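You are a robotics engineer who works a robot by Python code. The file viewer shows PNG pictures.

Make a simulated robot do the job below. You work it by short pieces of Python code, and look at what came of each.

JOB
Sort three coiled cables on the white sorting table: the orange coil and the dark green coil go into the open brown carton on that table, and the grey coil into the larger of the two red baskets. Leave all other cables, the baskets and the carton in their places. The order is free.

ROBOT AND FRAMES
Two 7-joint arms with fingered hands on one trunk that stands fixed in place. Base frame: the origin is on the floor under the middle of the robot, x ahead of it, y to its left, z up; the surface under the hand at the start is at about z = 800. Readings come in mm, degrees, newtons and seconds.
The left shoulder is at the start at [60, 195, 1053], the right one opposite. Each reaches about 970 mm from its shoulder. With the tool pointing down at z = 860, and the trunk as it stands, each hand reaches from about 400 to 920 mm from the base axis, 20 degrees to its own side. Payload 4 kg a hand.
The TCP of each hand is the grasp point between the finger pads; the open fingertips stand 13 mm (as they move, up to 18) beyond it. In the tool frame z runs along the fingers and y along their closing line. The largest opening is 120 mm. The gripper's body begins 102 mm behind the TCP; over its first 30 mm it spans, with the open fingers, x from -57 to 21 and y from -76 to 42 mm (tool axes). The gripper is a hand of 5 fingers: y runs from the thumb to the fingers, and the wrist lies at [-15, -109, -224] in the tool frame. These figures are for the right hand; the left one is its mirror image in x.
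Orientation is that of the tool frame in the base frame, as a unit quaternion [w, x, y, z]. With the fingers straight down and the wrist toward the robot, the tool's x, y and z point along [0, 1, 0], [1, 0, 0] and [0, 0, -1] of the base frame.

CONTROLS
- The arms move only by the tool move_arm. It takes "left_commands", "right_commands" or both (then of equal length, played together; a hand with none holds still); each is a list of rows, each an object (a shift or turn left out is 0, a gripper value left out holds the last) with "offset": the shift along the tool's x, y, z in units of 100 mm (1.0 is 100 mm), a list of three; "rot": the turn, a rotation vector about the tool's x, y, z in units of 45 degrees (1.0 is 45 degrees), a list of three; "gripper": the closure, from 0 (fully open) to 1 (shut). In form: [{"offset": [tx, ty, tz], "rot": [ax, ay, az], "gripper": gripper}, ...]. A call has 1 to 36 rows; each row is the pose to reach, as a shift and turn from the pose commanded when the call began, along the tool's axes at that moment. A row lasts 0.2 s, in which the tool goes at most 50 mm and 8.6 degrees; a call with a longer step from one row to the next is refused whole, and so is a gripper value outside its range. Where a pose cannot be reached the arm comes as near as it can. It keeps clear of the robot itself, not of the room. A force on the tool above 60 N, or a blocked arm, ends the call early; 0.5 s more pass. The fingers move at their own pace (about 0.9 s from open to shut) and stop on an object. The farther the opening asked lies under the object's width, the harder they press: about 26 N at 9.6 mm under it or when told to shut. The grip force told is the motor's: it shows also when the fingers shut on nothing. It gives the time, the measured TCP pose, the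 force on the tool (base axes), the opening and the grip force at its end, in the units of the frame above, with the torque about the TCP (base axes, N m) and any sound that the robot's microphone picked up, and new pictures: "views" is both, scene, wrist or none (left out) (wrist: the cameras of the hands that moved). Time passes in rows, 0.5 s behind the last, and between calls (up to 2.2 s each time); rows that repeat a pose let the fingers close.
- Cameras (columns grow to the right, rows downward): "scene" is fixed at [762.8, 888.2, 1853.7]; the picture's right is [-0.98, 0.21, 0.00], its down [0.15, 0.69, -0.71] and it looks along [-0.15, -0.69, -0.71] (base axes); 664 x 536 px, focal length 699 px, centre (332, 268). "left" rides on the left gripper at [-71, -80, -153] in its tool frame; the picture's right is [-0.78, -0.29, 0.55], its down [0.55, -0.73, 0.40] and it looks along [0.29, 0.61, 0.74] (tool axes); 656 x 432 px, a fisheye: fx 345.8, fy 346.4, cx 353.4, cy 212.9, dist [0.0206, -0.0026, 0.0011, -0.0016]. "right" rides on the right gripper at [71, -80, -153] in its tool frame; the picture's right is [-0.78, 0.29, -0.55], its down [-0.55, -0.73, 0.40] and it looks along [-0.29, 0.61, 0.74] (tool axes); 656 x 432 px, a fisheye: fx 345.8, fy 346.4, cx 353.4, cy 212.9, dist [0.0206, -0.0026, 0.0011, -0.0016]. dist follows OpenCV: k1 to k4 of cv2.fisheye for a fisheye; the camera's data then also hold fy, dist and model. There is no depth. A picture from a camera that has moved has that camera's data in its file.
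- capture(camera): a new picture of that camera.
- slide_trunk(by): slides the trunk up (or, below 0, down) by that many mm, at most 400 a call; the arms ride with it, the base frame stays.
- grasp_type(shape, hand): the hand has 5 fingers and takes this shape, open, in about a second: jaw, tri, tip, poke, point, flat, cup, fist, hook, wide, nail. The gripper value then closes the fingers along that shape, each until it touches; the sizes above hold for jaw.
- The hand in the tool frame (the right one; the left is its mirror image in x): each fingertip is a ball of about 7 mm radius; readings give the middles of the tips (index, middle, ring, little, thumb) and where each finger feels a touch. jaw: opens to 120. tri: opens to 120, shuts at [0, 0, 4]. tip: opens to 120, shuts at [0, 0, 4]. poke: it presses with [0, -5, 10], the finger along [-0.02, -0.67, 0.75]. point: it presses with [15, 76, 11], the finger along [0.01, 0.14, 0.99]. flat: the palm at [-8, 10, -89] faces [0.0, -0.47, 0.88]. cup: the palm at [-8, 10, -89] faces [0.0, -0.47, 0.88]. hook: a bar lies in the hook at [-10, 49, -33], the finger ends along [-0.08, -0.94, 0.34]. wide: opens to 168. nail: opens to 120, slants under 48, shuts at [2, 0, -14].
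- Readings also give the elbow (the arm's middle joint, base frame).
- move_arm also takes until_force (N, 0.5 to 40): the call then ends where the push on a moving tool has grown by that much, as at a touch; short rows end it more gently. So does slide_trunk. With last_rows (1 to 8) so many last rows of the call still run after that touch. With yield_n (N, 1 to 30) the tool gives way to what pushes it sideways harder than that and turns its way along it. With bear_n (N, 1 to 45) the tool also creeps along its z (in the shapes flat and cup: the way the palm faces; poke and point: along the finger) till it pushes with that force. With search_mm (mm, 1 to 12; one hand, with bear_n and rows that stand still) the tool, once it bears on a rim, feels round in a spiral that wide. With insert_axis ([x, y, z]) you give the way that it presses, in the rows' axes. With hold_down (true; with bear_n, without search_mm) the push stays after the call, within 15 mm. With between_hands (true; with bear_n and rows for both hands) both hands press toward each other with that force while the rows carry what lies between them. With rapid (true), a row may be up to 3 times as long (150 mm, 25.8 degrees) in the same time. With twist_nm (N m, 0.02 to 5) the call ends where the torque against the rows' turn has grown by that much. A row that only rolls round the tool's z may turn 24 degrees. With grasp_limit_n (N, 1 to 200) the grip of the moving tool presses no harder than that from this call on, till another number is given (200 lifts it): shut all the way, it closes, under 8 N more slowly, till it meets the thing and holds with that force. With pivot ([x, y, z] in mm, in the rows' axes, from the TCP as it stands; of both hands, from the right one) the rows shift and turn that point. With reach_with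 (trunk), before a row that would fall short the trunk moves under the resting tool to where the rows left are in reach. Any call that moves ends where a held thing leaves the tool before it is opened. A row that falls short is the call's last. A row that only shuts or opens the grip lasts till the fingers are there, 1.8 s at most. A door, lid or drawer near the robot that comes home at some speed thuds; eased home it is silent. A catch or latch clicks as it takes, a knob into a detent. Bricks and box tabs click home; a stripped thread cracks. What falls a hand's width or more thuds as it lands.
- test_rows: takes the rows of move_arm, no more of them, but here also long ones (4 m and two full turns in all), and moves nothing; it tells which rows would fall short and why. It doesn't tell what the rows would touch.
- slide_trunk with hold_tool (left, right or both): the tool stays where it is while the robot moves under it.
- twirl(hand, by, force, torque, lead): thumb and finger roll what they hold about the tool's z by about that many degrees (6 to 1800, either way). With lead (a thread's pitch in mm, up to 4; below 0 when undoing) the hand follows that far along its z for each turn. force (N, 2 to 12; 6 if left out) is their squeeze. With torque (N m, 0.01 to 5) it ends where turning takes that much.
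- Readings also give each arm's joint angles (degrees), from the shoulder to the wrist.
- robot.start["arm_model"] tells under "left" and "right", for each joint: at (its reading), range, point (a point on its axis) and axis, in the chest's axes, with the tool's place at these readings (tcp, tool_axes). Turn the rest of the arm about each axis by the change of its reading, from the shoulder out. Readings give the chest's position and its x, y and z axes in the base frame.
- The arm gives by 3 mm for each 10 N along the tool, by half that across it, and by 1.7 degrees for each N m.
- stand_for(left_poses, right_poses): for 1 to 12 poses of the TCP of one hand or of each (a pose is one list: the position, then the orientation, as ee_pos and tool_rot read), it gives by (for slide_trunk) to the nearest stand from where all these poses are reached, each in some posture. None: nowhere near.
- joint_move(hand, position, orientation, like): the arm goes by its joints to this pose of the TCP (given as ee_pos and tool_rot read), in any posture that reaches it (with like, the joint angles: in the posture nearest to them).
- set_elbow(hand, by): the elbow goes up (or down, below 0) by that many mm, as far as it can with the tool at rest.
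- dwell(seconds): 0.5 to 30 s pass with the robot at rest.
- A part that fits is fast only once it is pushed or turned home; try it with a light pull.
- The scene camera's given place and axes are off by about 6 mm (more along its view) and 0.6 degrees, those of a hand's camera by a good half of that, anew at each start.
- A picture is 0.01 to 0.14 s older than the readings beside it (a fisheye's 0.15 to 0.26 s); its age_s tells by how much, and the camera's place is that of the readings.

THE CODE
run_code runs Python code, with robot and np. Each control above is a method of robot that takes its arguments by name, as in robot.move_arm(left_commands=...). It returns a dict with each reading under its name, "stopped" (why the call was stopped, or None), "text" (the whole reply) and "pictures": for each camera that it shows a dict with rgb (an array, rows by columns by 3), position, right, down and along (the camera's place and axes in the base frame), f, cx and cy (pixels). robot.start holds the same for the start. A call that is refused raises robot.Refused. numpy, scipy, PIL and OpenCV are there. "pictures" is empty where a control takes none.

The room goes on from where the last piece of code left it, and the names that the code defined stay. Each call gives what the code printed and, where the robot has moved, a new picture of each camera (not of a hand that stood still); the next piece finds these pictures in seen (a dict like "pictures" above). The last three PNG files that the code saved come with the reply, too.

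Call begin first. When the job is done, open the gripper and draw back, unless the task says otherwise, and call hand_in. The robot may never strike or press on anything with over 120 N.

Request:
begin()

```text
The code runs in /workdir/runs/start0.
time_s: 0.0
left_ee_pos: [457.0, 173.9, 1199.2]
left_tool_rot: [-0.001, 0.707, 0.707, -0.001]
left_ft_force: [-0.3, -0.4, 0.4]
left_moment: [-0.02, -0.02, -0.03]
left_gripper_width: 119.8
left_grip_force: 0.1
left_shape: jaw
left_fingertips: [[-5.9, 66.8, 5.3], [11.1, 66.9, 5.4], [27.9, 68.2, 0.0], [42.3, 69.0, -17.6], [0.2, -66.4, 1.0]]
left_joint angles: [-14.3, -14.1, 16.2, 116.9, -35.7, 56.4, 39.0]
left_elbow: [7.2, 316.0, 1381.0]
right_ee_pos: [596.0, -313.1, 1187.4]
right_tool_rot: [-0.001, 0.707, 0.707, -0.001]
right_ft_force: [0.0, 0.2, -0.4]
right_moment: [0.01, 0.01, -0.01]
right_gripper_width: 119.6
right_grip_force: 0.0
right_shape: jaw
right_fingertips: [[6.2, 66.9, 4.3], [-11.0, 67.7, 5.5], [-27.2, 68.0, 0.0], [-43.1, 69.1, -17.5], [0.0, -66.5, 1.8]]
right_joint angles: [-7.8, 4.4, -0.3, 90.8, -26.7, 51.1, 11.4]
right_elbow: [123.9, -303.3, 1382.1]
trunk travel left (down, up): [-475.0, 115.0]
chest position: [1.8, -0.7, 1052.5]
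chest axes: [[1.0, 0.0, -0.0011], [0.0, 1.0, 0.0002], [0.0011, -0.0002, 1.0]]
at 0 s; pictures: scene, right, left
```

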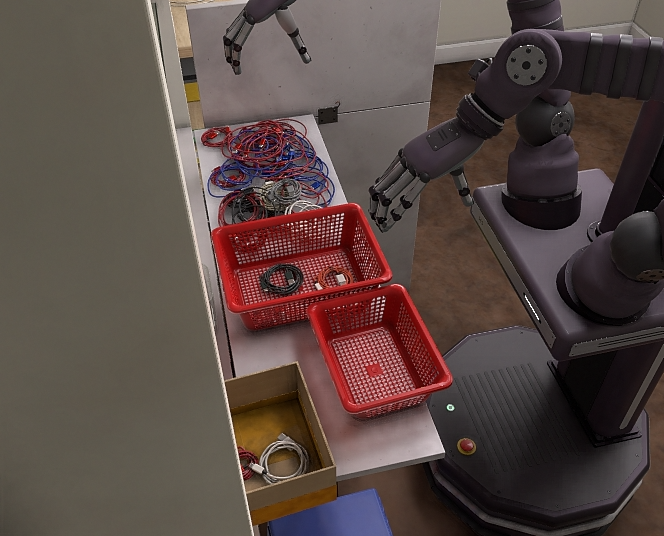

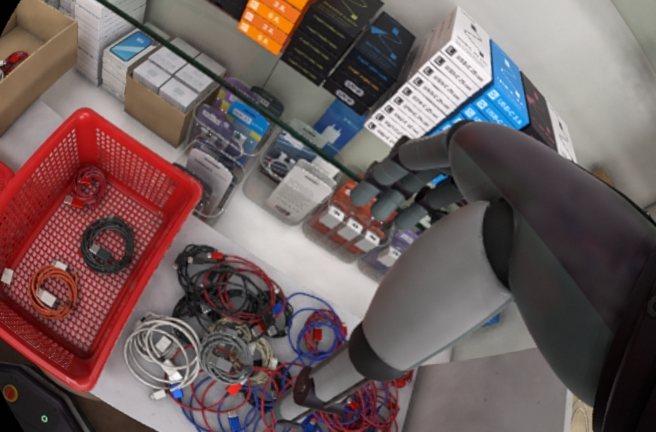

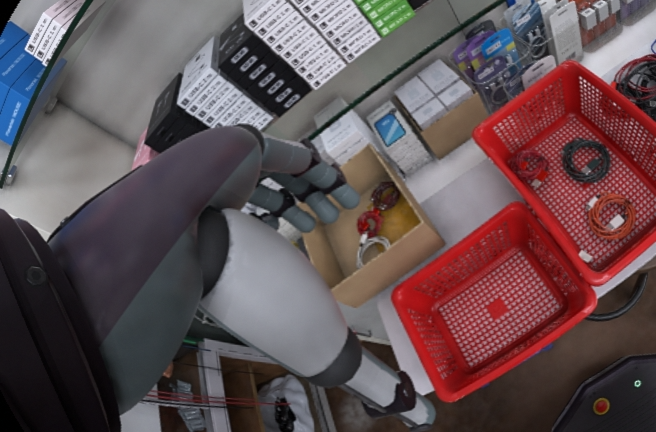

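```python
import cv2, json
from PIL import Image
st=robot.start
print(st.keys())
for k,p in st['pictures'].items():
    print(k,{a:b for a,b in p.items() if a!='rgb'})
print(st['arm_model'])
def crop(p,box,s,name):
    im=Image.fromarray(p['rgb']).crop(box)
    im=im.resize((int(im.width*s),int(im.height*s)),Image.LANCZOS); im.save(name)
P=st['pictures']
crop(P['scene'],(180,100,470,536),2.6,'a.png')
crop(P['right'],(0,100,420,432),3,'b.png')
crop(P['left'],(280,40,656,432),3,'c.png')
```

```text
dict_keys(['stopped', 'text', 'time_s', 'left_ee_pos', 'left_tool_rot', 'left_ft_force', 'left_moment', 'left_gripper_width', 'left_grip_force', 'left_shape', 'left_fingertips', 'left_joint angles', 'left_elbow', 'right_ee_pos', 'right_tool_rot', 'right_ft_force', 'right_moment', 'right_gripper_width', 'right_grip_force', 'right_shape', 'right_fingertips', 'right_joint angles', 'right_elbow', 'trunk travel left (down, up)', 'chest position', 'chest axes', 'pictures', 'arm_model'])
scene {'position': array([ 762.8,  888.2, 1853.7]), 'right': array([-0.977 ,  0.2133,  0.    ]), 'down': array([ 0.1512,  0.6925, -0.7054]), 'along': array([-0.1505, -0.6892, -0.7088]), 'f': 698.8, 'cx': 332.0, 'cy': 268.0, 'age_s': 0.119}
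right {'position': array([ 517.6, -242.5, 1340.9]), 'right': array([ 0.2909, -0.7845,  0.5476]), 'down': array([-0.7346, -0.5499, -0.3974]), 'along': array([ 0.6129, -0.2866, -0.7363]), 'f': 345.8, 'cx': 353.4, 'cy': 212.9, 'fy': 346.4, 'dist': array([ 0.0206, -0.0026,  0.0011, -0.0016]), 'model': 'fisheye', 'age_s': 0.213}
left {'position': array([ 377.6,  103.4, 1352.1]), 'right': array([-0.292 , -0.785 , -0.5465]), 'down': array([-0.7361,  0.5492, -0.3957]), 'along': array([ 0.6107,  0.2867, -0.7381]), 'f': 345.8, 'cx': 353.4, 'cy': 212.9, 'fy': 346.4, 'dist': array([ 0.0206, -0.0026,  0.0011, -0.0016]), 'model': 'fisheye', 'age_s': 0.231}
{'left': {'at': [-14.29, -14.09, 16.24, 116.86, -35.73, 56.36, 39.0], 'range': [[-129.0, 129.0], [-84.0, 118.0], [-147.0, 147.0], [2.0, 147.0], [-164.0, 164.0], [-115.0, 115.0], [-172.0, 172.0]], 'point': [[59.0, 137.8, -155.8], [58.9, 194.8, 0.3], [33.8, 236.0, 94.4], [6.8, 317.3, 328.7], [109.2, 264.4, 359.4], [346.3, 188.8, 371.4], [388.4, 188.8, 315.6]], 'axis': [[-0.001, 0.3431, 0.9393], [0.2471, 0.9103, -0.3322], [0.237, -0.3892, -0.8902], [0.5001, 0.8344, -0.2317], [-0.8501, 0.524, 0.0522], [0.5023, 0.7771, 0.3792], [-0.6026, 0.0001, 0.798]], 'slides': [False, False, False, False, False, False, False], 'tcp': [455.1, 173.8, 147.9], 'tool_axes': [[0.0, 1.0, -0.0001], [1.0, 0.0, 0.001], [0.001, -0.0001, -1.0]]}, 'right': {'at': [-7.81, 4.44, -0.29, 90.84, -26.71, 51.13, 11.4], 'range': [[-129.0, 129.0], [-84.0, 118.0], [-147.0, 147.0], [2.0, 147.0], [-164.0, 164.0], [-115.0, 115.0], [-172.0, 172.0]], 'point': [[59.0, -137.5, -155.7], [58.9, -194.4, 0.4], [66.9, -229.5, 99.8], [122.8, -305.7, 330.6], [237.9, -300.7, 361.4], [485.6, -327.3, 359.3], [527.8, -327.3, 303.5]], 'axis': [[0.001, 0.3427, -0.9395], [-0.1363, 0.9307, 0.3394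], [0.0757, -0.3318, 0.9403], [-0.1312, 0.9315, 0.3393], [0.9873, 0.1539, -0.0408], [-0.1578, 0.9802, -0.1193], [0.6027, -0.0001, -0.798]], 'slides': [False, False, False, False, False, False, False], 'tcp': [594.5, -312.3, 135.8], 'tool_axes': [[-0.0001, 1.0, -0.0002], [1.0, 0.0001, 0.0011], [0.0011, -0.0002, -1.0]]}}
at 0 s; pictures: a.png, b.png, c.png
```

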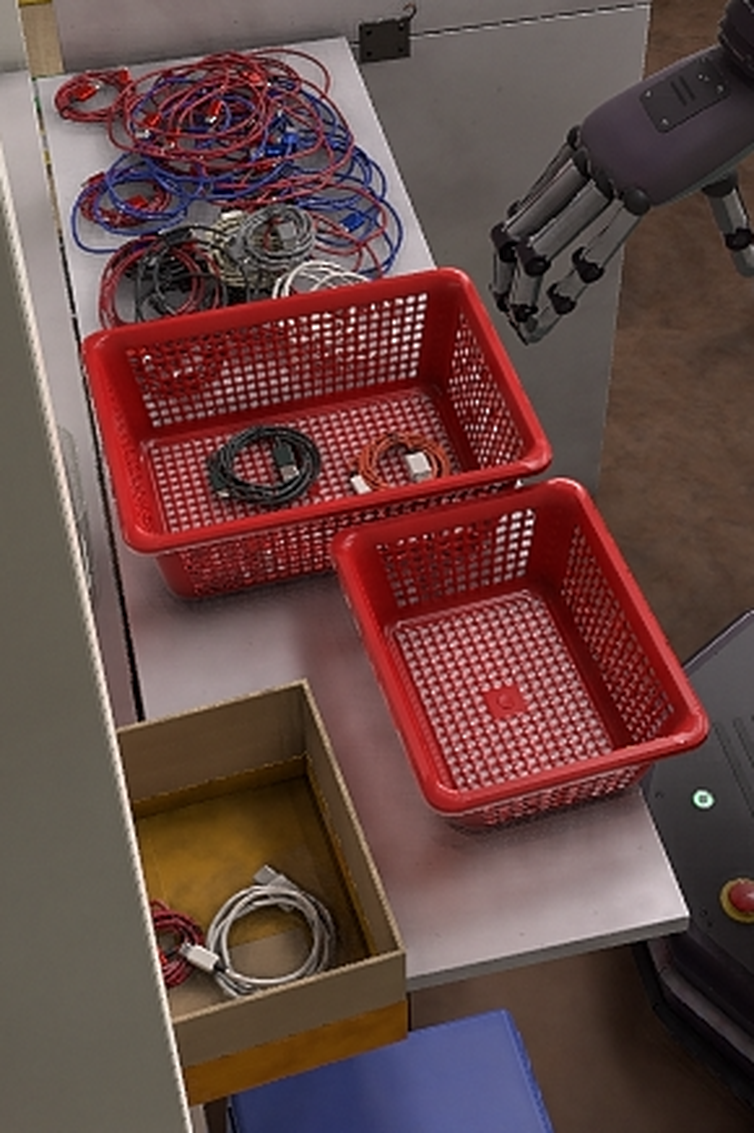

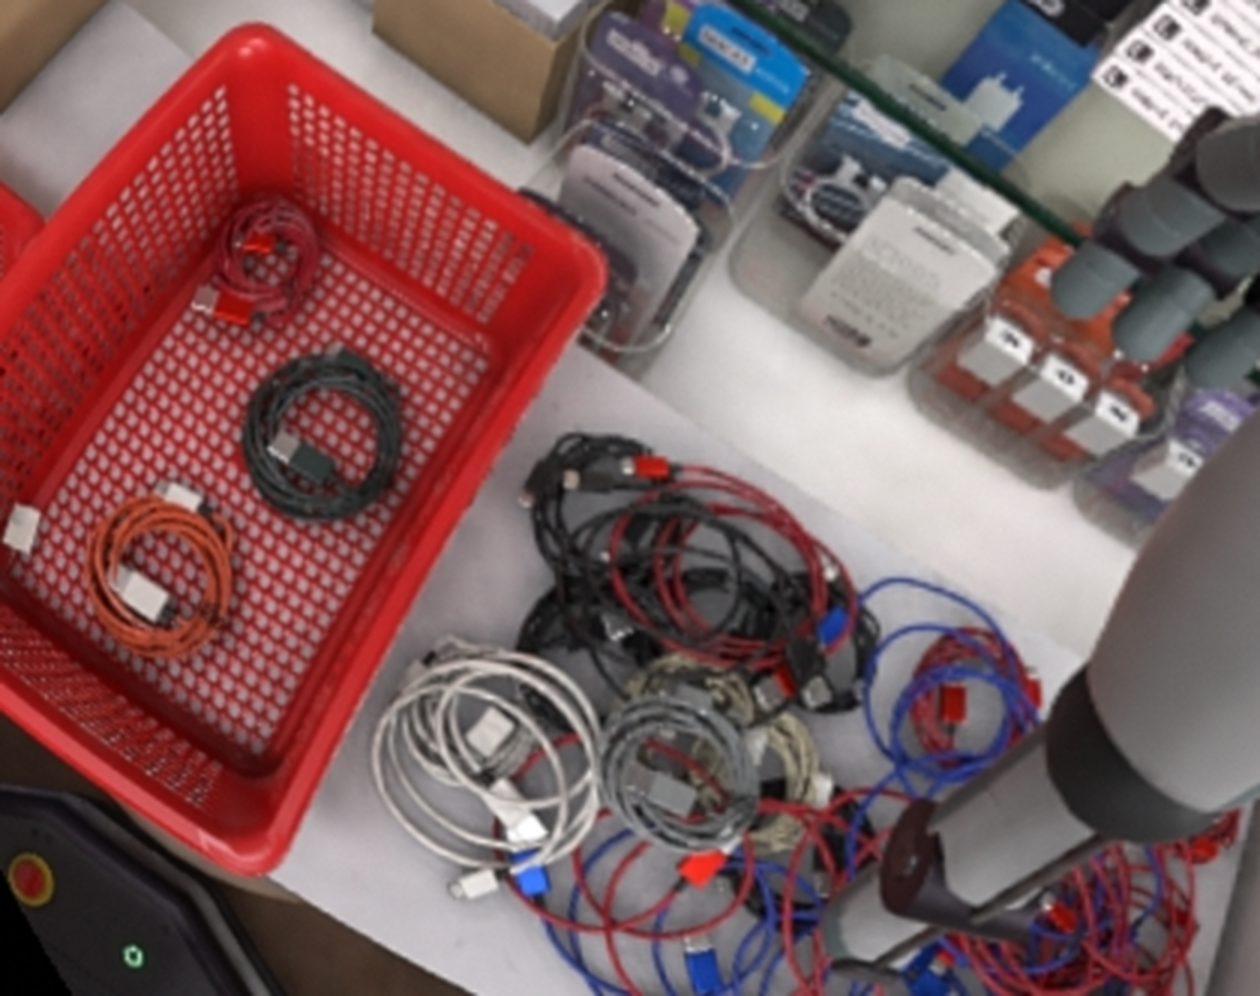

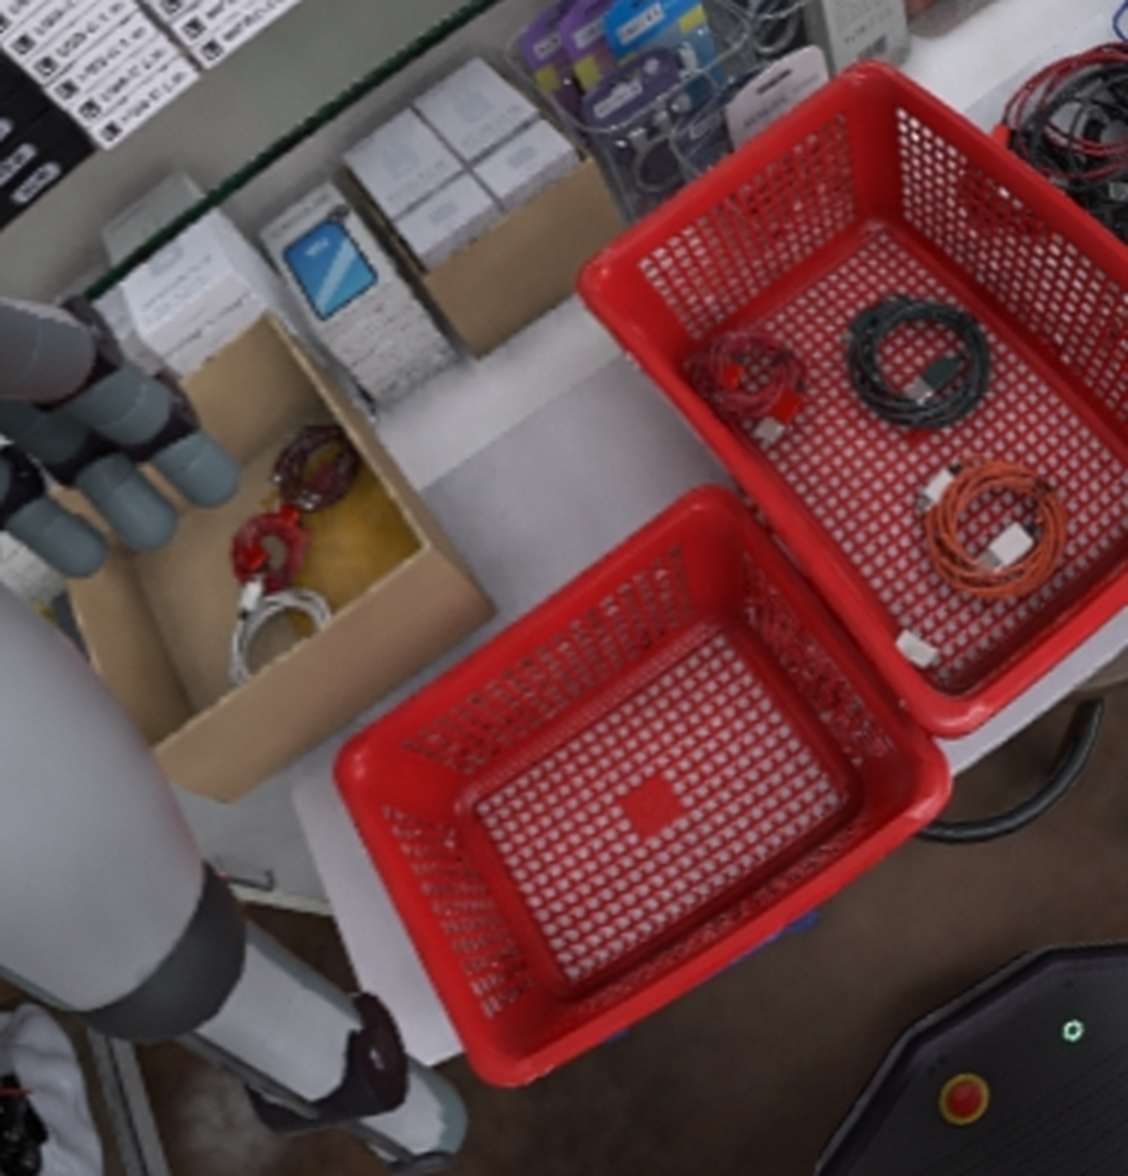

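```python
from scipy.spatial.transform import Rotation as Rot
def ray(p,u,v):
    if p.get('model')=='fisheye':
        K=np.array([[p['f'],0,p['cx']],[0,p['fy'],p['cy']],[0,0,1.]])
        x,y=cv2.fisheye.undistortPoints(np.array([[[u,v]]],float),K,np.array(p['dist'],float))[0,0]
    else:
        x,y=(u-p['cx'])/p['f'],(v-p['cy'])/p['f']
    d=x*np.array(p['right'])+y*np.array(p['down'])+np.array(p['along'])
    return np.array(p['position'],float),d/np.linalg.norm(d)
def proj(p,X):
    X=np.asarray(X,float); d=X-np.array(p['position'])
    x=d@p['right'];y=d@p['down'];z=d@p['along']
    if p.get('model')=='fisheye':
        r=np.hypot(x,y)+1e-9; th=np.arctan2(r,z); k=p['dist']
        td=th*(1+k[0]*th**2+k[1]*th**4+k[2]*th**6+k[3]*th**8)
        return np.stack([p['f']*td*x/r+p['cx'],p['fy']*td*y/r+p['cy']],-1)
    return np.stack([p['f']*x/z+p['cx'],p['f']*y/z+p['cy']],-1)
def atz(p,u,v,z):
    o,d=ray(p,u,v); return o+d*(z-o[2])/d[2]
def tri(*obs):
    A=np.zeros((3,3));b=np.zeros(3);R=[]
    for p,u,v in obs:
        o,d=ray(p,u,v);M=np.eye(3)-np.outer(d,d);A+=M;b+=M@o;R.append((o,M))
    X=np.linalg.solve(A,b)
    return X.round(1),[round(float(np.linalg.norm(M@(X-o))),1) for o,M in R]
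def ortho(p,z,xr,yr,s,name=None,grid=50):
    # picture: up=+x, left=+y
    xs=np.arange(xr[1],xr[0],-1/s);ys=np.arange(yr[1],yr[0],-1/s)
    Y,X=np.meshgrid(ys,xs);uv=proj(p,np.stack([X,Y,np.full_like(X,z)],-1)).astype(np.float32)
    im=cv2.remap(p['rgb'],uv[...,0],uv[...,1],cv2.INTER_CUBIC).copy()
    if grid:
        for x in range(int(np.ceil(xr[0]/grid)*grid),int(xr[1]),grid):
            r=int((xr[1]-x)*s);cv2.line(im,(0,r),(12,r),(255,255,0),1);cv2.putText(im,str(x),(14,r+4),0,0.4,(255,255,0),1)
            for y in range(int(np.ceil(yr[0]/grid)*grid),int(yr[1]),grid):
                c=int((yr[1]-y)*s);cv2.drawMarker(im,(c,r),(0,255,255),cv2.MARKER_CROSS,7,1)
        for y in range(int(np.ceil(yr[0]/grid)*grid),int(yr[1]),grid):
            c=int((yr[1]-y)*s);cv2.putText(im,str(y),(c-12,12),0,0.4,(255,255,0),1)
    if name: Image.fromarray(im).save(name)
    return im
S,Rr,L=P['scene'],P['right'],P['left']
def s_(a,b):return (S,180+a/2.6,100+b/2.6)
def r_(a,b):return (Rr,a/3,100+b/3)
def l_(a,b):return (L,280+a/3,40+b/3)
print('green',tri(s_(264,465),r_(322,437),l_(918,360)))
print('orange',tri(s_(402,462),r_(160,577),l_(996,528)))
print('orange plug',tri(s_(417,466),r_(143,594),l_(1008,545)))
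print('grey',tri(s_(275,237),r_(680,772)))
print('basket far right corner',tri(s_(90,340),r_(595,255),l_(872,68)))
print('basket far left corner',tri(s_(130,543),r_(250,30),l_(585,282)))
print('basket near right corner',tri(s_(462,274),r_(255,868)))
print('basket near left',tri(s_(545,462),l_(950,728)))
print('small',tri(s_(340,538),l_(712,490)),tri(s_(575,485),l_(943,785)),tri(s_(703,735),l_(500,1080)),tri(s_(442,805),l_(340,768)))
print('carton near right',tri(s_(305,681),l_(428,545)))
print('carton near left',tri(s_(405,951),l_(155,748)))
print('table corner',tri(s_(689,917),l_(425,1065)))
print('small centre',tri(s_(503,701),l_(652,806)))
```

```text
green (array([ 639.6, -111.5,  809.8]), [12.0, 5.8, 9.2])
orange (array([532.9, -82.9, 817.4]), [12.6, 3.3, 10.6])
orange plug (array([521.6, -80.6, 815.4]), [11.8, 4.2, 9.7])
grey (array([ 592.3, -339.6,  855.7]), [9.2, 9.2])
basket far right corner (array([ 761.5, -187.7,  900. ]), [10.2, 7.9, 11.8])
basket far left corner (array([753.5,  30.1, 898.7]), [11.9, 6.7, 9.4])
basket near right corner (array([ 464.1, -197.4,  911.2]), [6.6, 6.6])
basket near left (array([450.1,  11. , 894.3]), [9.3, 9.3])
small (array([611.8,  37.5, 877.8]), [6.8, 6.8]) (array([431.8,  25.6, 882.1]), [7.9, 7.9]) (array([413.5, 256.5, 884.3]), [7.4, 7.4]) (array([591.3, 272.3, 881.1]), [7.2, 7.2])
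carton near right (array([662.1, 174.6, 902. ]), [5.7, 5.7])
carton near left (array([644.3, 368.8, 895.8]), [0.8, 0.8])
table corner (array([440.5, 327.7, 787.9]), [2.8, 2.8])
small centre (array([513.9, 147.3, 802.2]), [8.9, 8.9])
at 0 s; pictures: none, as the robot has not moved
```

```python
print('green',tri(r_(322,437),l_(918,360)))
print('orange',tri(r_(160,577),l_(996,528)))
print('orange plug',tri(r_(143,594),l_(1008,545)))
print('basket',tri(r_(595,255),l_(872,68)),tri(r_(250,30),l_(585,282)))
for p,pts in((L,[(310,137),(400,73),(500,3)]),(Rr,[(103,2),(200,66),(350,175)])):
    for u,v in pts:
        o,d=ray(p,u,v); print([ (o+d*(x-o[0])/d[0]).round() for x in (800,850,900,950)])
for u,v in [(150,0),(190,180),(252,530)]:
    o,d=ray(S,u,v); print('wall',[ (o+d*(z-o[2])/d[2]).round() for z in (1500,1200,900)])
ortho(Rr,810,(380,950),(-650,250),1.3,'a.png')
ortho(L,810,(380,950),(-350,550),1.3,'b.png')
ortho(S,810,(380,950),(-700,450),1.1,'c.png')
```

```text
green (array([ 632.2, -108.9,  813.7]), [4.3, 4.3])
orange (array([527.8, -79.8, 812.1]), [4.2, 4.2])
orange plug (array([515.9, -78.2, 815.2]), [4.3, 4.3])
basket (array([ 749.4, -183.6,  909.4]), [7.4, 7.4]) (array([743.8,  31. , 903.3]), [4.7, 4.7])
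[array([ 800.,  241., 1051.]), array([ 850.,  257., 1015.]), array([900., 273., 980.]), array([950., 290., 944.])]
[array([ 800.,   74., 1043.]), array([ 850.,   71., 1007.]), array([900.,  67., 970.]), array([950.,  64., 934.])]
[array([ 800., -117., 1045.]), array([ 850., -143., 1009.]), array([ 900., -169.,  972.]), array([ 950., -195.,  936.])]
[array([ 800.,   54., 1056.]), array([ 850.,  107., 1006.]), array([900., 159., 956.]), array([950., 212., 905.])]
[array([ 800., -114., 1058.]), array([ 850.,  -91., 1008.]), array([900., -68., 958.]), array([950., -45., 908.])]
[array([ 800., -332., 1055.]), array([ 850., -348., 1005.]), array([ 900., -363.,  954.]), array([ 950., -379.,  904.])]
wall [array([ 800.,   73., 1500.]), array([ 831., -619., 1200.]), array([  863., -1310.,   900.])]
wall [array([ 779.,  421., 1500.]), array([ 793.,   24., 1200.]), array([ 807., -373.,  900.])]
wall [array([ 769.,  723., 1500.]), array([ 775.,  583., 1200.]), array([780., 443., 900.])]
at 0 s; pictures: a.png, b.png, c.png
```

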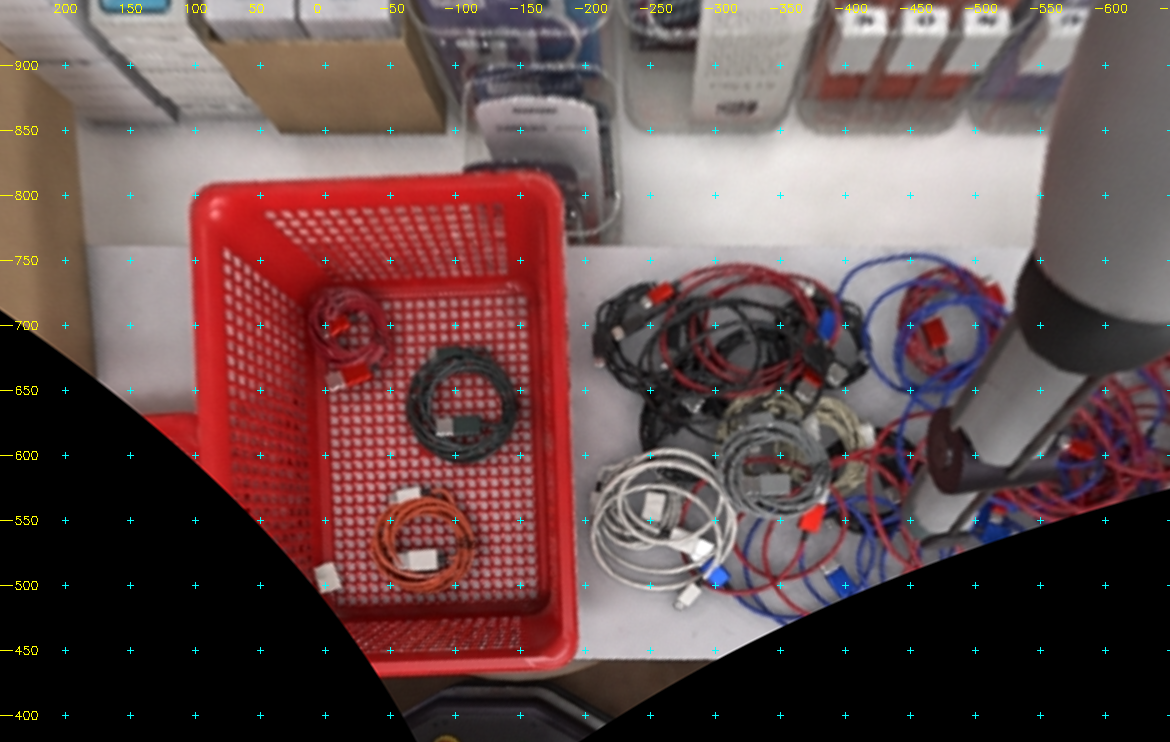

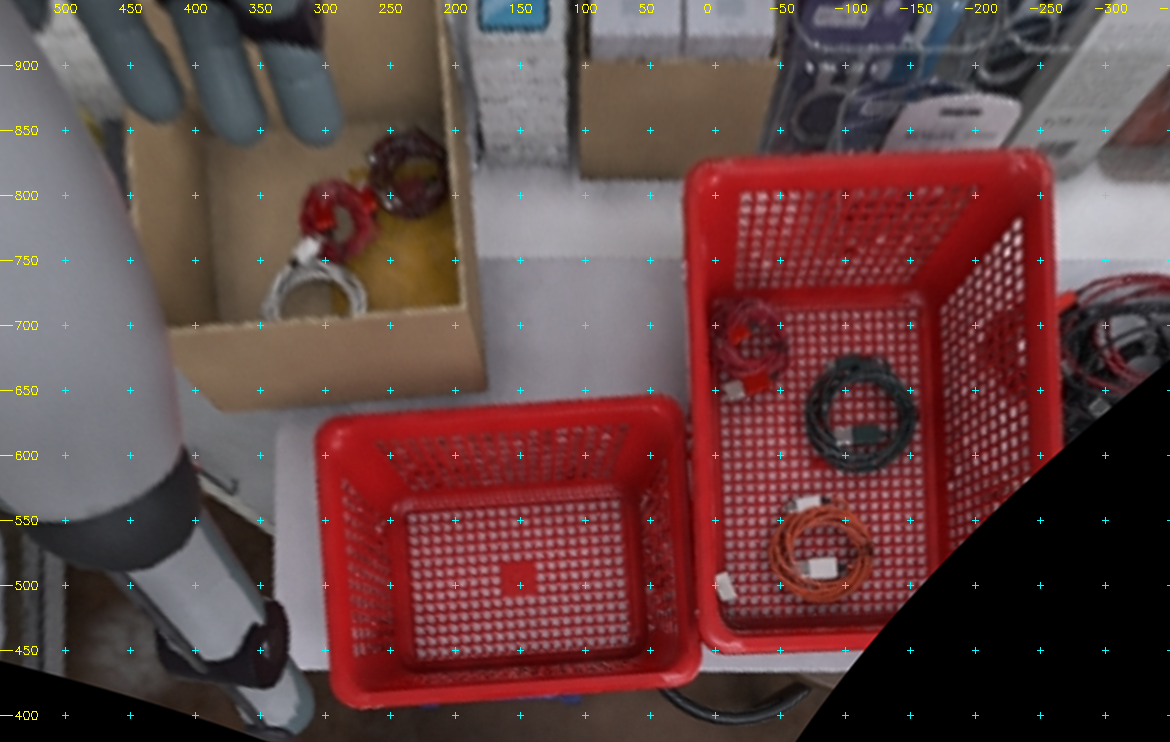

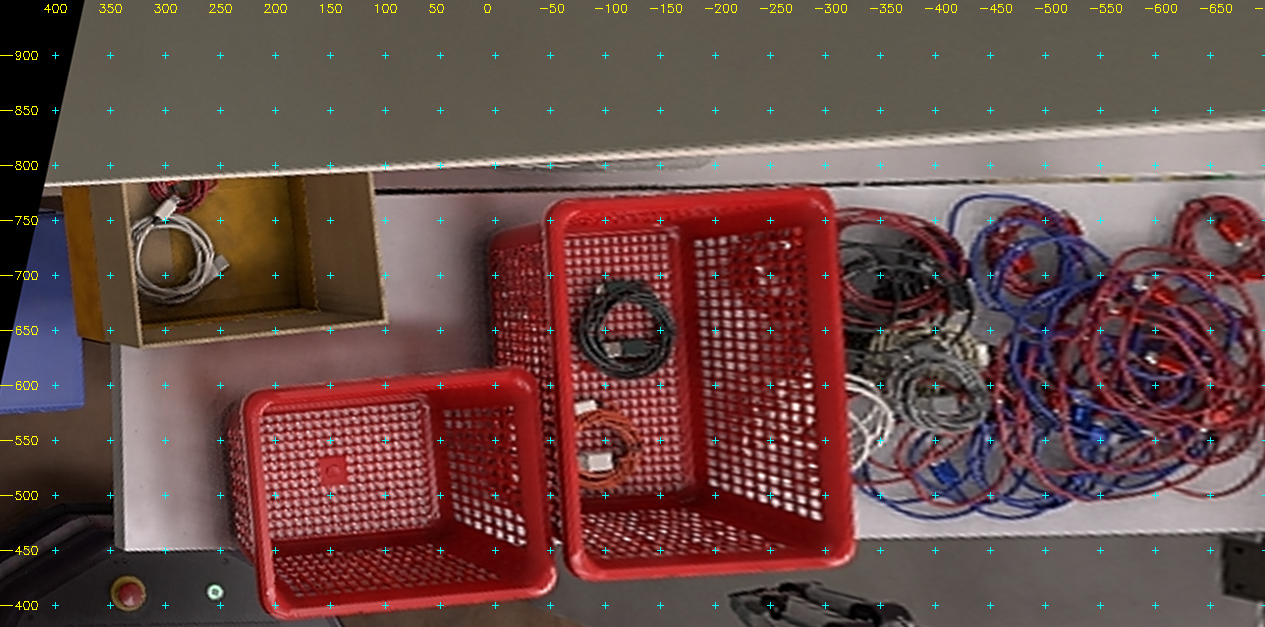

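```python
last=dict(st)
def upd(r):
    for k,v in r.items():
        if k!='pictures': last[k]=v
    return r
def pose(h):
    q=last[h+'_tool_rot']; return np.array(last[h+'_ee_pos'],float),Rot.from_quat([q[1],q[2],q[3],q[0]])
R0=Rot.from_matrix(np.array([[0,1,0],[1,0,0],[0,0,-1.]]).T)
def ori(yaw=0,tilt=0,roll=0):
    # yaw about base z; tilt about tool x; roll about tool y
    return Rot.from_euler('z',yaw,degrees=True)*R0*Rot.from_euler('x',tilt,degrees=True)*Rot.from_euler('y',roll,degrees=True)
def quat(R):
    q=R.as_quat();return [float(q[3]),float(q[0]),float(q[1]),float(q[2])]
def mkrows(h,pts,step=30,astep=6,grip=None):
    p0,Ra=pose(h);rows=[];pp,Rp=p0,Ra
    for p,R in pts:
        p=np.array(p,float); R=Rp if R is None else R
        rv=(Rp.inv()*R).as_rotvec()
        n=max(1,int(np.ceil(np.linalg.norm(p-pp)/step)),int(np.ceil(np.degrees(np.linalg.norm(rv))/astep)))
        for i in range(1,n+1):
            pi=pp+(p-pp)*i/n;Ri=Rp*Rot.from_rotvec(rv*i/n)
            row={'offset':[float(a) for a in Ra.inv().apply(pi-p0)/100],'rot':[float(a) for a in np.degrees((Ra.inv()*Ri).as_rotvec())/45]}
            if grip is not None: row['gripper']=float(grip)
            rows.append(row)
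        pp,Rp=p,R
    return rows
def show(h,r=None):
    p,R=pose(h)
    print(h,'pos',p,'y',R.as_matrix()[:,1].round(2),'z',R.as_matrix()[:,2].round(2),'F',last[h+'_ft_force'],'w',last[h+'_gripper_width'],'gf',last[h+'_grip_force'],'stopped',last.get('stopped'))
    if r is not None:
        for k in r:
            if 'touch' in k or 'sound' in k or 'feel' in k: print(' ',k,r[k])
def go(h,p,R=None,step=30,astep=6,grip=None,via=[],**kw):
    rows=mkrows(h,list(via)+[(p,R)],step,astep,grip)
    r=upd(robot.move_arm(**{h+'_commands':rows},**kw)); show(h,r); return r
def test(h,pts):
    r=robot.test_rows(**{h+'_commands':mkrows(h,pts,60,12)}); print(r['text'])
def cap(c): return robot.capture(camera=c)['pictures'][c]
test('left',[((530,-60,1020),ori(-90)),((530,-78,812),None),((530,-78,1000),None),((710,240,1000),ori(-90)),((710,240,830),None)])
test('left',[((530,-60,1020),ori(-45)),((630,-110,812),None),((630,-110,1000),None),((710,240,1000),ori(0)),((710,240,830),None)])
test('right',[((590,-340,1000),ori(0)),((590,-340,840),None),((590,-340,1000),None),((590,-90,1000),None),((590,-90,830),None)])
```

```text
every row is in reach
left fingertips at the last pose, as now bent (base frame): [[704.0, 173.0, 827.0], [721.0, 173.0, 827.0], [738.0, 172.0, 832.0], [753.0, 171.0, 850.0], [710.0, 307.0, 830.0]]
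every row is in reach
left fingertips at the last pose, as now bent (base frame): [[777.0, 234.0, 827.0], [777.0, 251.0, 827.0], [778.0, 268.0, 832.0], [779.0, 283.0, 850.0], [643.0, 240.0, 829.0]]
every row is in reach
right fingertips at the last pose, as now bent (base frame): [[658.0, -83.0, 826.0], [658.0, -100.0, 826.0], [659.0, -117.0, 831.0], [660.0, -132.0, 849.0], [524.0, -89.0, 828.0]]
at 0 s; pictures: scene
```

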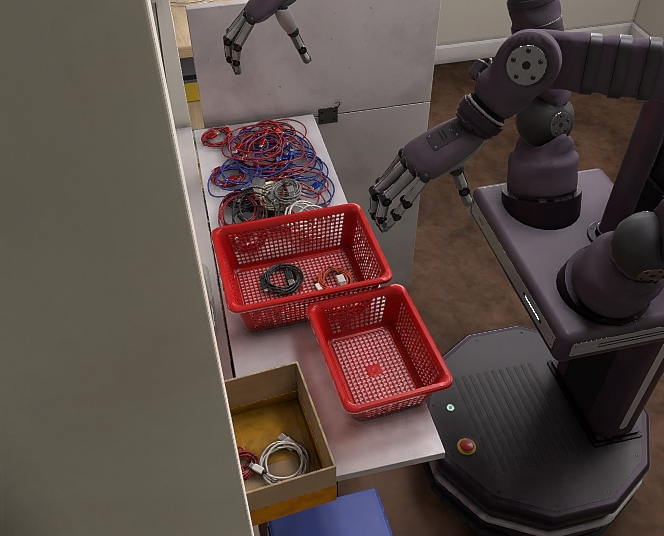

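```python
r=go('left',(620,270,1020),ori(0))
V={}
V['c1']=cap('left')
ortho(V['c1'],805,(600,900),(100,450),3,'a.png')
ortho(V['c1'],900,(600,900),(100,450),3,'b.png')
print(r['text'])
```

```text
left pos [ 621.4  269.2 1020.1] y [ 1.  0. -0.] z [-0.  0. -1.] F [-0.7, 0.3, -0.9] w 119.8 gf 0.0 stopped None
time_s: 2.5
left_ee_pos: [621.4, 269.2, 1020.1]
left_tool_rot: [-0.001, 0.707, 0.707, -0.001]
left_ft_force: [-0.7, 0.3, -0.9]
left_moment: [-0.04, 0.03, 0.0]
left_gripper_width: 119.8
left_grip_force: 0.0
left_shape: jaw
left_fingertips: [[-5.9, 66.8, 5.3], [11.1, 66.9, 5.4], [27.9, 68.2, 0.0], [42.3, 69.0, -17.6], [0.2, -66.4, 1.0]]
left_joint angles: [-1.2, 11.7, 2.4, 112.2, -47.0, 25.7, 34.3]
left_elbow: [170.0, 304.6, 1372.6]
right_ee_pos: [596.0, -313.0, 1187.6]
right_tool_rot: [-0.001, 0.707, 0.707, -0.001]
right_ft_force: [-0.4, 0.3, 0.0]
right_moment: [0.01, 0.0, 0.01]
right_gripper_width: 119.6
right_grip_force: 0.0
right_shape: jaw
right_fingertips: [[6.2, 66.9, 4.3], [-11.0, 67.7, 5.5], [-27.2, 68.0, 0.0], [-43.1, 69.1, -17.5], [0.0, -66.5, 1.8]]
right_joint angles: [-7.8, 4.4, -0.3, 90.9, -26.7, 51.2, 11.4]
right_elbow: [123.9, -303.3, 1382.1]
left joints allow a turn about the tool's z of: [0.0, -150.0]
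trunk travel left (down, up): [-475.0, 115.0]
chest position: [1.1, -0.7, 1053.1]
chest axes: [[1.0, 0.0, -0.0016], [0.0, 1.0, 0.0001], [0.0016, -0.0001, 1.0]]
at 3 s; pictures: scene, left, a.png, b.png
```

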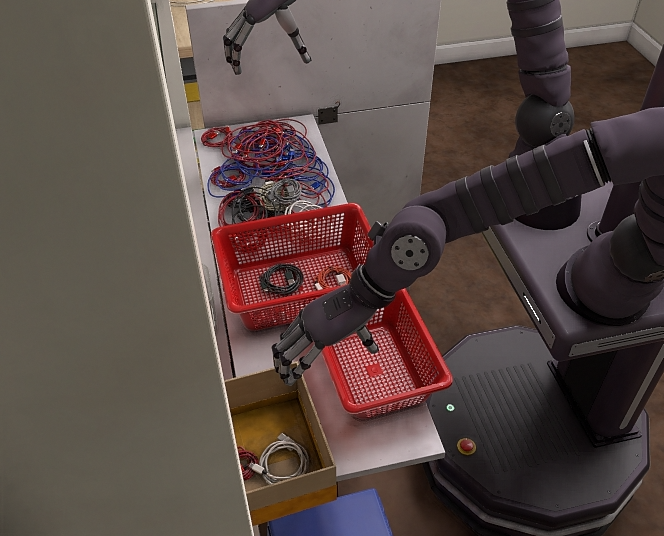

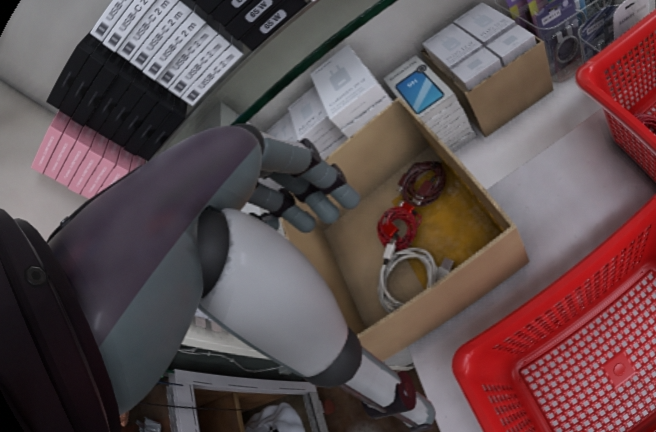

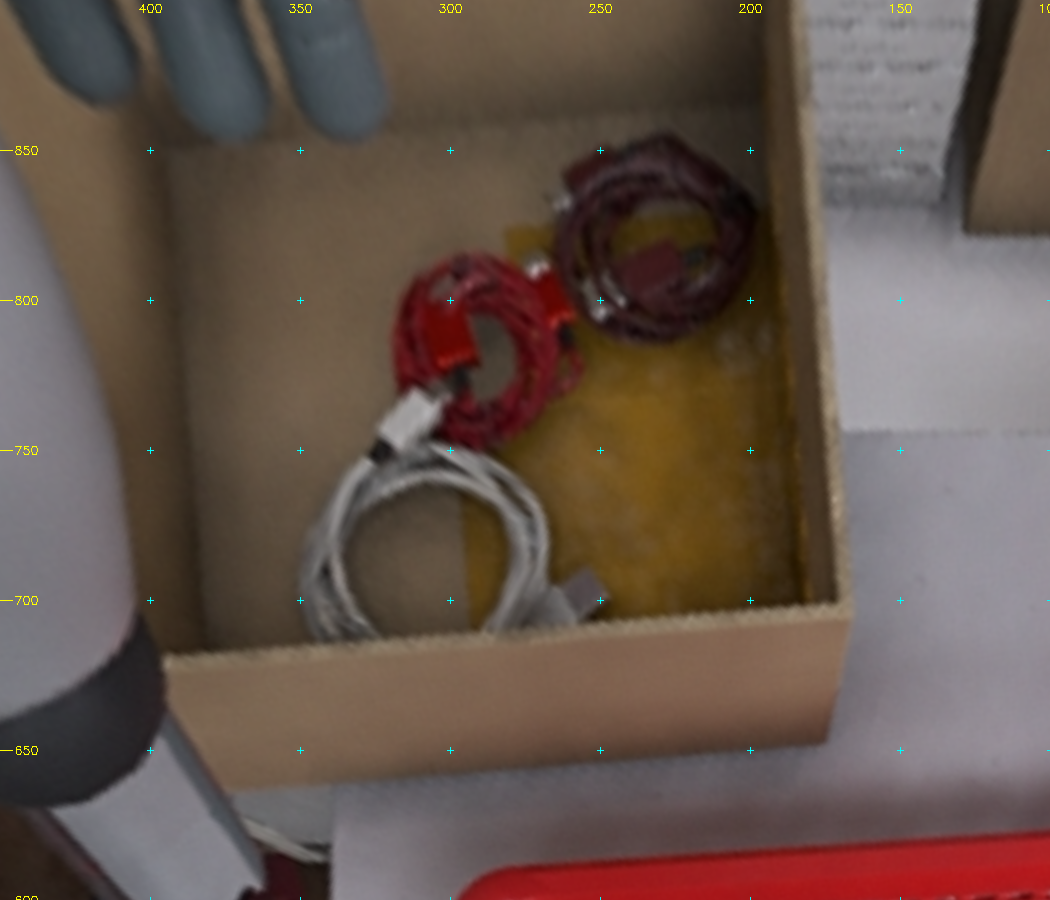

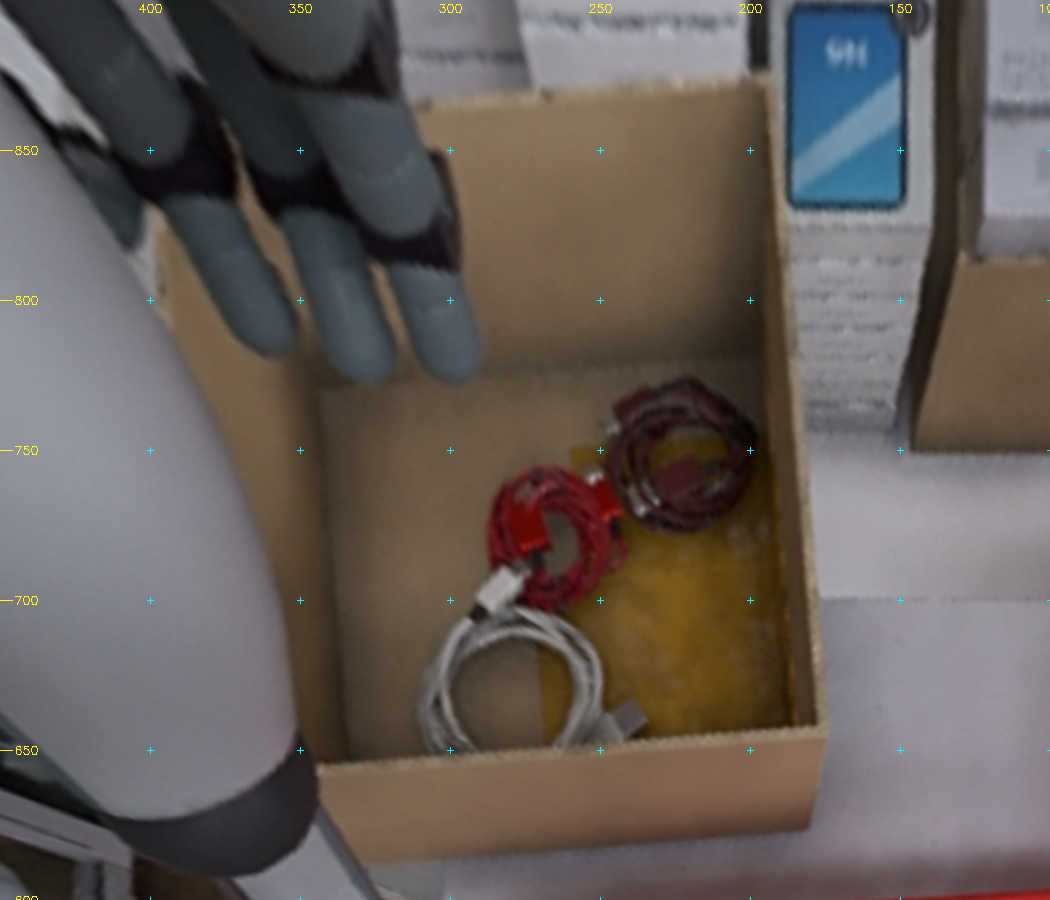

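```python
r=go('left',(590,20,1000),ori(-90),step=35,astep=7)
V['b1']=cap('left')
ortho(V['b1'],812,(440,760),(-200,60),3.5,'a.png')
print(last['left_joint angles'],last['left_elbow'])
```

```text
left pos [587.7  20.8 999.5] y [ 0. -1. -0.] z [ 0.01  0.   -1.  ] F [0.6, 0.2, 0.3] w 119.8 gf 0.1 stopped None
[12.1, 36.6, 45.0, 88.6, -11.8, 56.4, -59.3] [290.3, 306.4, 1293.4]
at 6 s; pictures: scene, left, a.png
```

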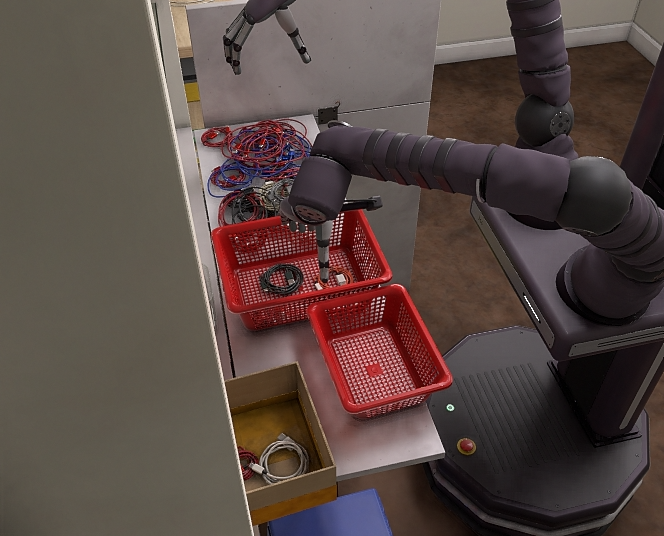

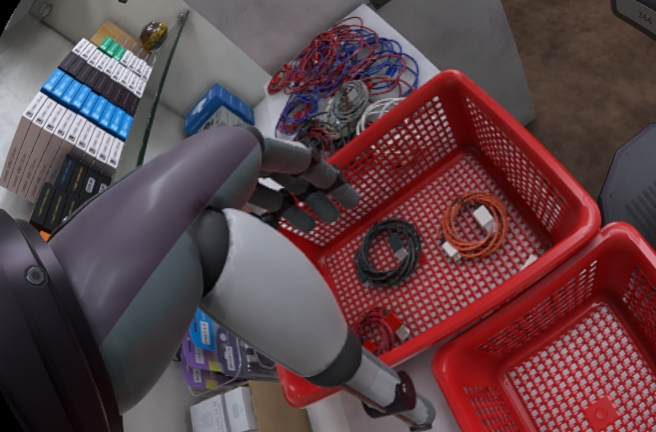

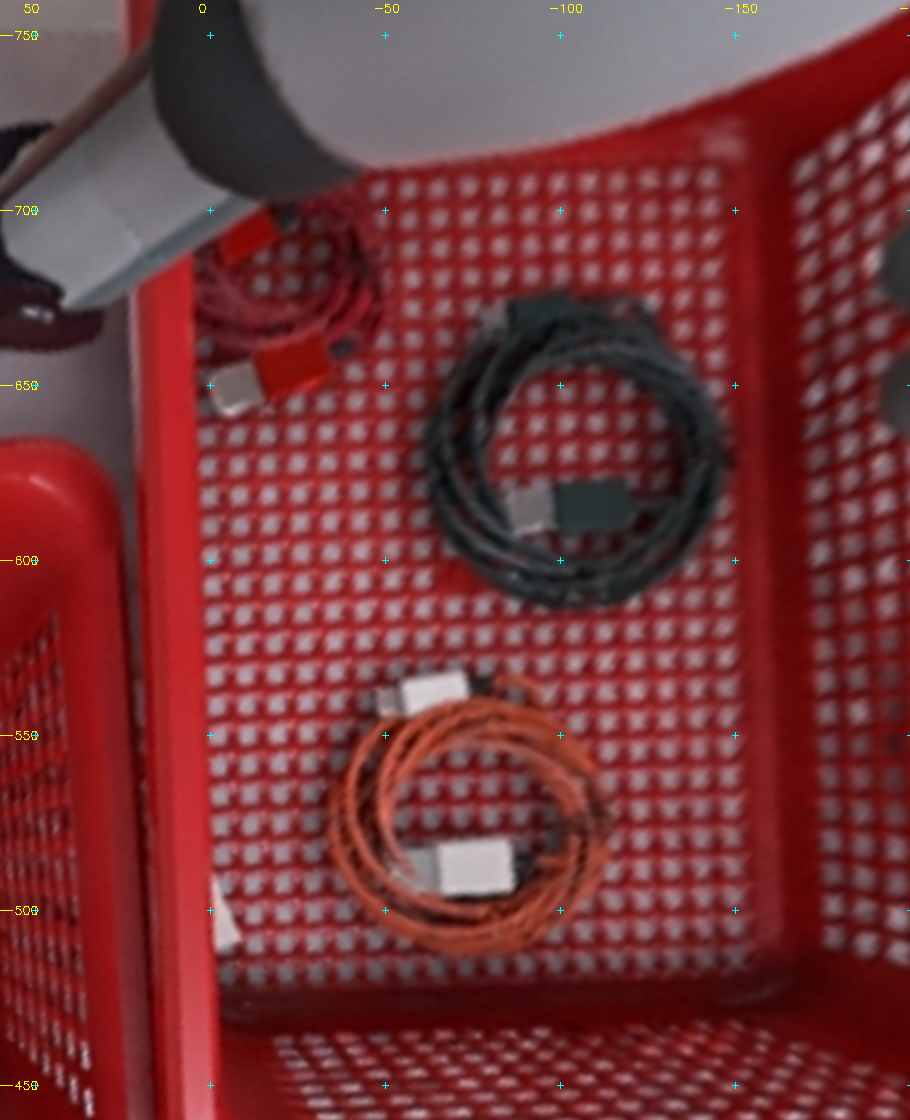

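```python
def grip(h,g,n=1,**kw):
    r=upd(robot.move_arm(**{h+'_commands':[{'gripper':float(g)}]*n},**kw)); show(h,r); print('  tips',last[h+'_fingertips']); return r
for sh in ('tri','jaw'):
    upd(robot.grasp_type(shape=sh,hand='left')); print(sh,last['left_fingertips'])
    for g in (0.2,0.35,0.7):
        grip('left',g)
    Image.fromarray(cap('left')['rgb']).save(sh+'.png')
grip('left',0.18)
```

```text
tri [[-9.4, 67.3, 4.6], [8.8, 67.6, 5.0], [24.6, -10.4, -59.9], [38.3, -12.4, -68.3], [0.2, -66.4, 1.0]]
left pos [587.7  20.7 999.8] y [ 0. -1. -0.] z [ 0.01  0.   -1.  ] F [0.4, 0.1, 0.7] w 95.2 gf 0.2 stopped None
  tips [[-9.1, 55.6, 5.3], [8.9, 54.8, 5.4], [24.4, -10.2, -66.5], [37.3, -10.2, -72.7], [0.0, -56.4, 4.6]]
left pos [587.8  20.8 999.8] y [ 0. -1. -0.] z [ 0.01  0.   -1.  ] F [0.2, -0.2, -0.2] w 79.7 gf 0.1 stopped None
  tips [[-8.8, 47.0, 5.4], [9.1, 45.8, 4.9], [24.4, -10.2, -66.5], [37.3, -10.2, -72.7], [-0.4, -47.3, 4.4]]
left pos [587.8  20.8 999.8] y [ 0. -1. -0.] z [ 0.01  0.   -1.  ] F [-0.1, 0.5, 0.4] w 33.4 gf 0.0 stopped None
  tips [[-9.2, 23.8, 5.4], [8.4, 23.7, 5.2], [23.8, -10.4, -65.1], [37.3, -10.2, -72.7], [-0.2, -25.1, 4.0]]
jaw [[-6.6, 67.1, 5.0], [10.6, 64.9, 4.6], [26.9, 56.5, 0.9], [46.3, 59.2, -12.6], [0.1, -65.2, 1.5]]
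left pos [587.8  20.8 999.8] y [ 0. -1. -0.] z [ 0.01  0.   -1.  ] F [-0.2, 0.6, -1.1] w 95.9 gf 0.0 stopped None
  tips [[-6.5, 55.3, 4.9], [10.7, 55.1, 3.9], [27.3, 55.8, 0.5], [43.1, 58.2, -14.8], [-0.2, -54.7, 4.1]]
left pos [587.8  20.8 999.8] y [ 0. -1. -0.] z [ 0.01  0.   -1.  ] F [-0.8, -0.6, 0.1] w 77.9 gf 0.0 stopped None
  tips [[-6.7, 46.3, 5.2], [11.4, 46.0, 4.2], [26.7, 47.3, 0.5], [42.0, 48.2, -14.6], [1.5, -46.2, 3.4]]
left pos [587.8  20.8 999.8] y [ 0. -1. -0.] z [ 0.01  0.   -1.  ] F [-0.4, 0.5, 0.4] w 34.5 gf 0.0 stopped None
  tips [[-5.8, 25.1, 5.6], [11.2, 25.3, 5.0], [27.1, 25.4, 0.6], [41.9, 28.2, -15.0], [0.2, -24.0, 2.9]]
left pos [587.8  20.8 999.8] y [ 0. -1. -0.] z [ 0.01  0.   -1.  ] F [-0.1, 0.4, 0.1] w 98.4 gf 0.1 stopped None
  tips [[-6.5, 56.3, 5.0], [10.9, 55.8, 5.5], [26.6, 55.8, 0.0], [42.7, 58.3, -15.5], [-0.3, -56.2, 4.6]]
at 18 s; pictures: scene, left, tri.png, jaw.png
```

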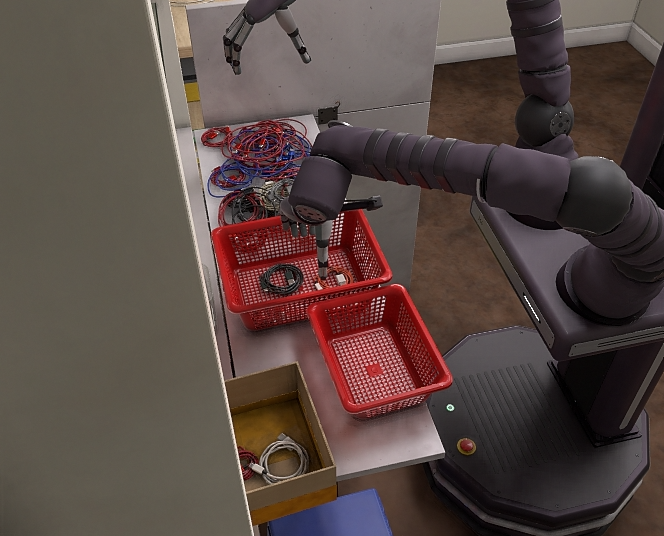

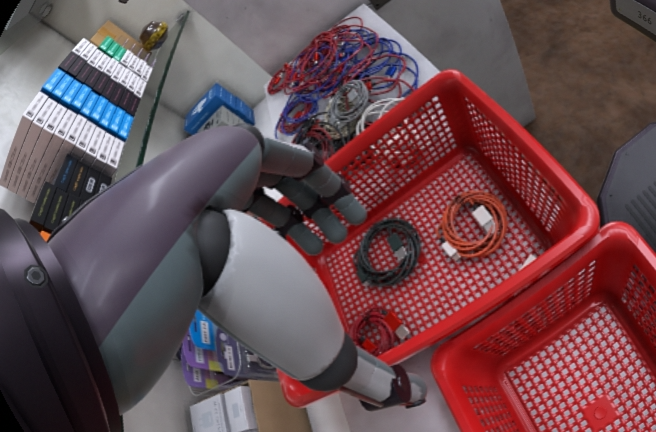

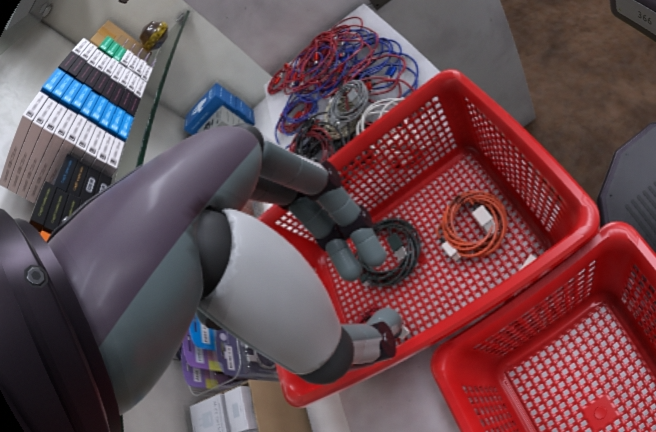

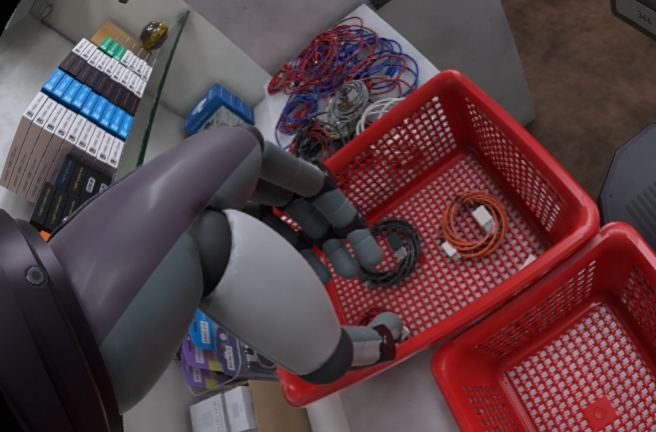

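```python
upd(robot.grasp_type(shape='tri',hand='left'))
r=go('left',(526,-74,925),ori(-90),step=20,grip=0.18,via=[((526,-74,970),ori(-90))])
V['b2']=cap('left')
ortho(V['b2'],812,(440,700),(-200,40),4,'a.png')
print(last['left_fingertips'])
def tipsw(h):
    p,R=pose(h); return p+R.apply(np.array(last[h+'_fingertips']))
def overlay(p,h,name,box=(200,100,600,432),s=3,pts=None):
    im=np.array(Image.fromarray(p['rgb']).crop(box).resize(((box[2]-box[0])*s,(box[3]-box[1])*s),Image.LANCZOS))
    for X in (tipsw(h) if pts is None else pts):
        u,v=proj(p,X); cv2.circle(im,(int((u-box[0]+.5)*s),int((v-box[1]+.5)*s)),int(7*p['f']/np.linalg.norm(X-p['position'])*s),(0,255,0),1)
    Image.fromarray(im).save(name)
overlay(V['b2'],'left','b.png')
```

```text
left pos [526.  -73.3 927. ] y [-0.01 -1.    0.  ] z [-0.  0. -1.] F [-0.5, 0.0, 0.3] w 98.6 gf 0.1 stopped None
[[-8.9, 56.1, 5.5], [9.6, 56.8, 3.6], [24.3, -10.0, -65.9], [37.3, -9.8, -73.2], [0.0, -57.1, 4.1]]
at 21 s; pictures: scene, left, a.png, b.png
```

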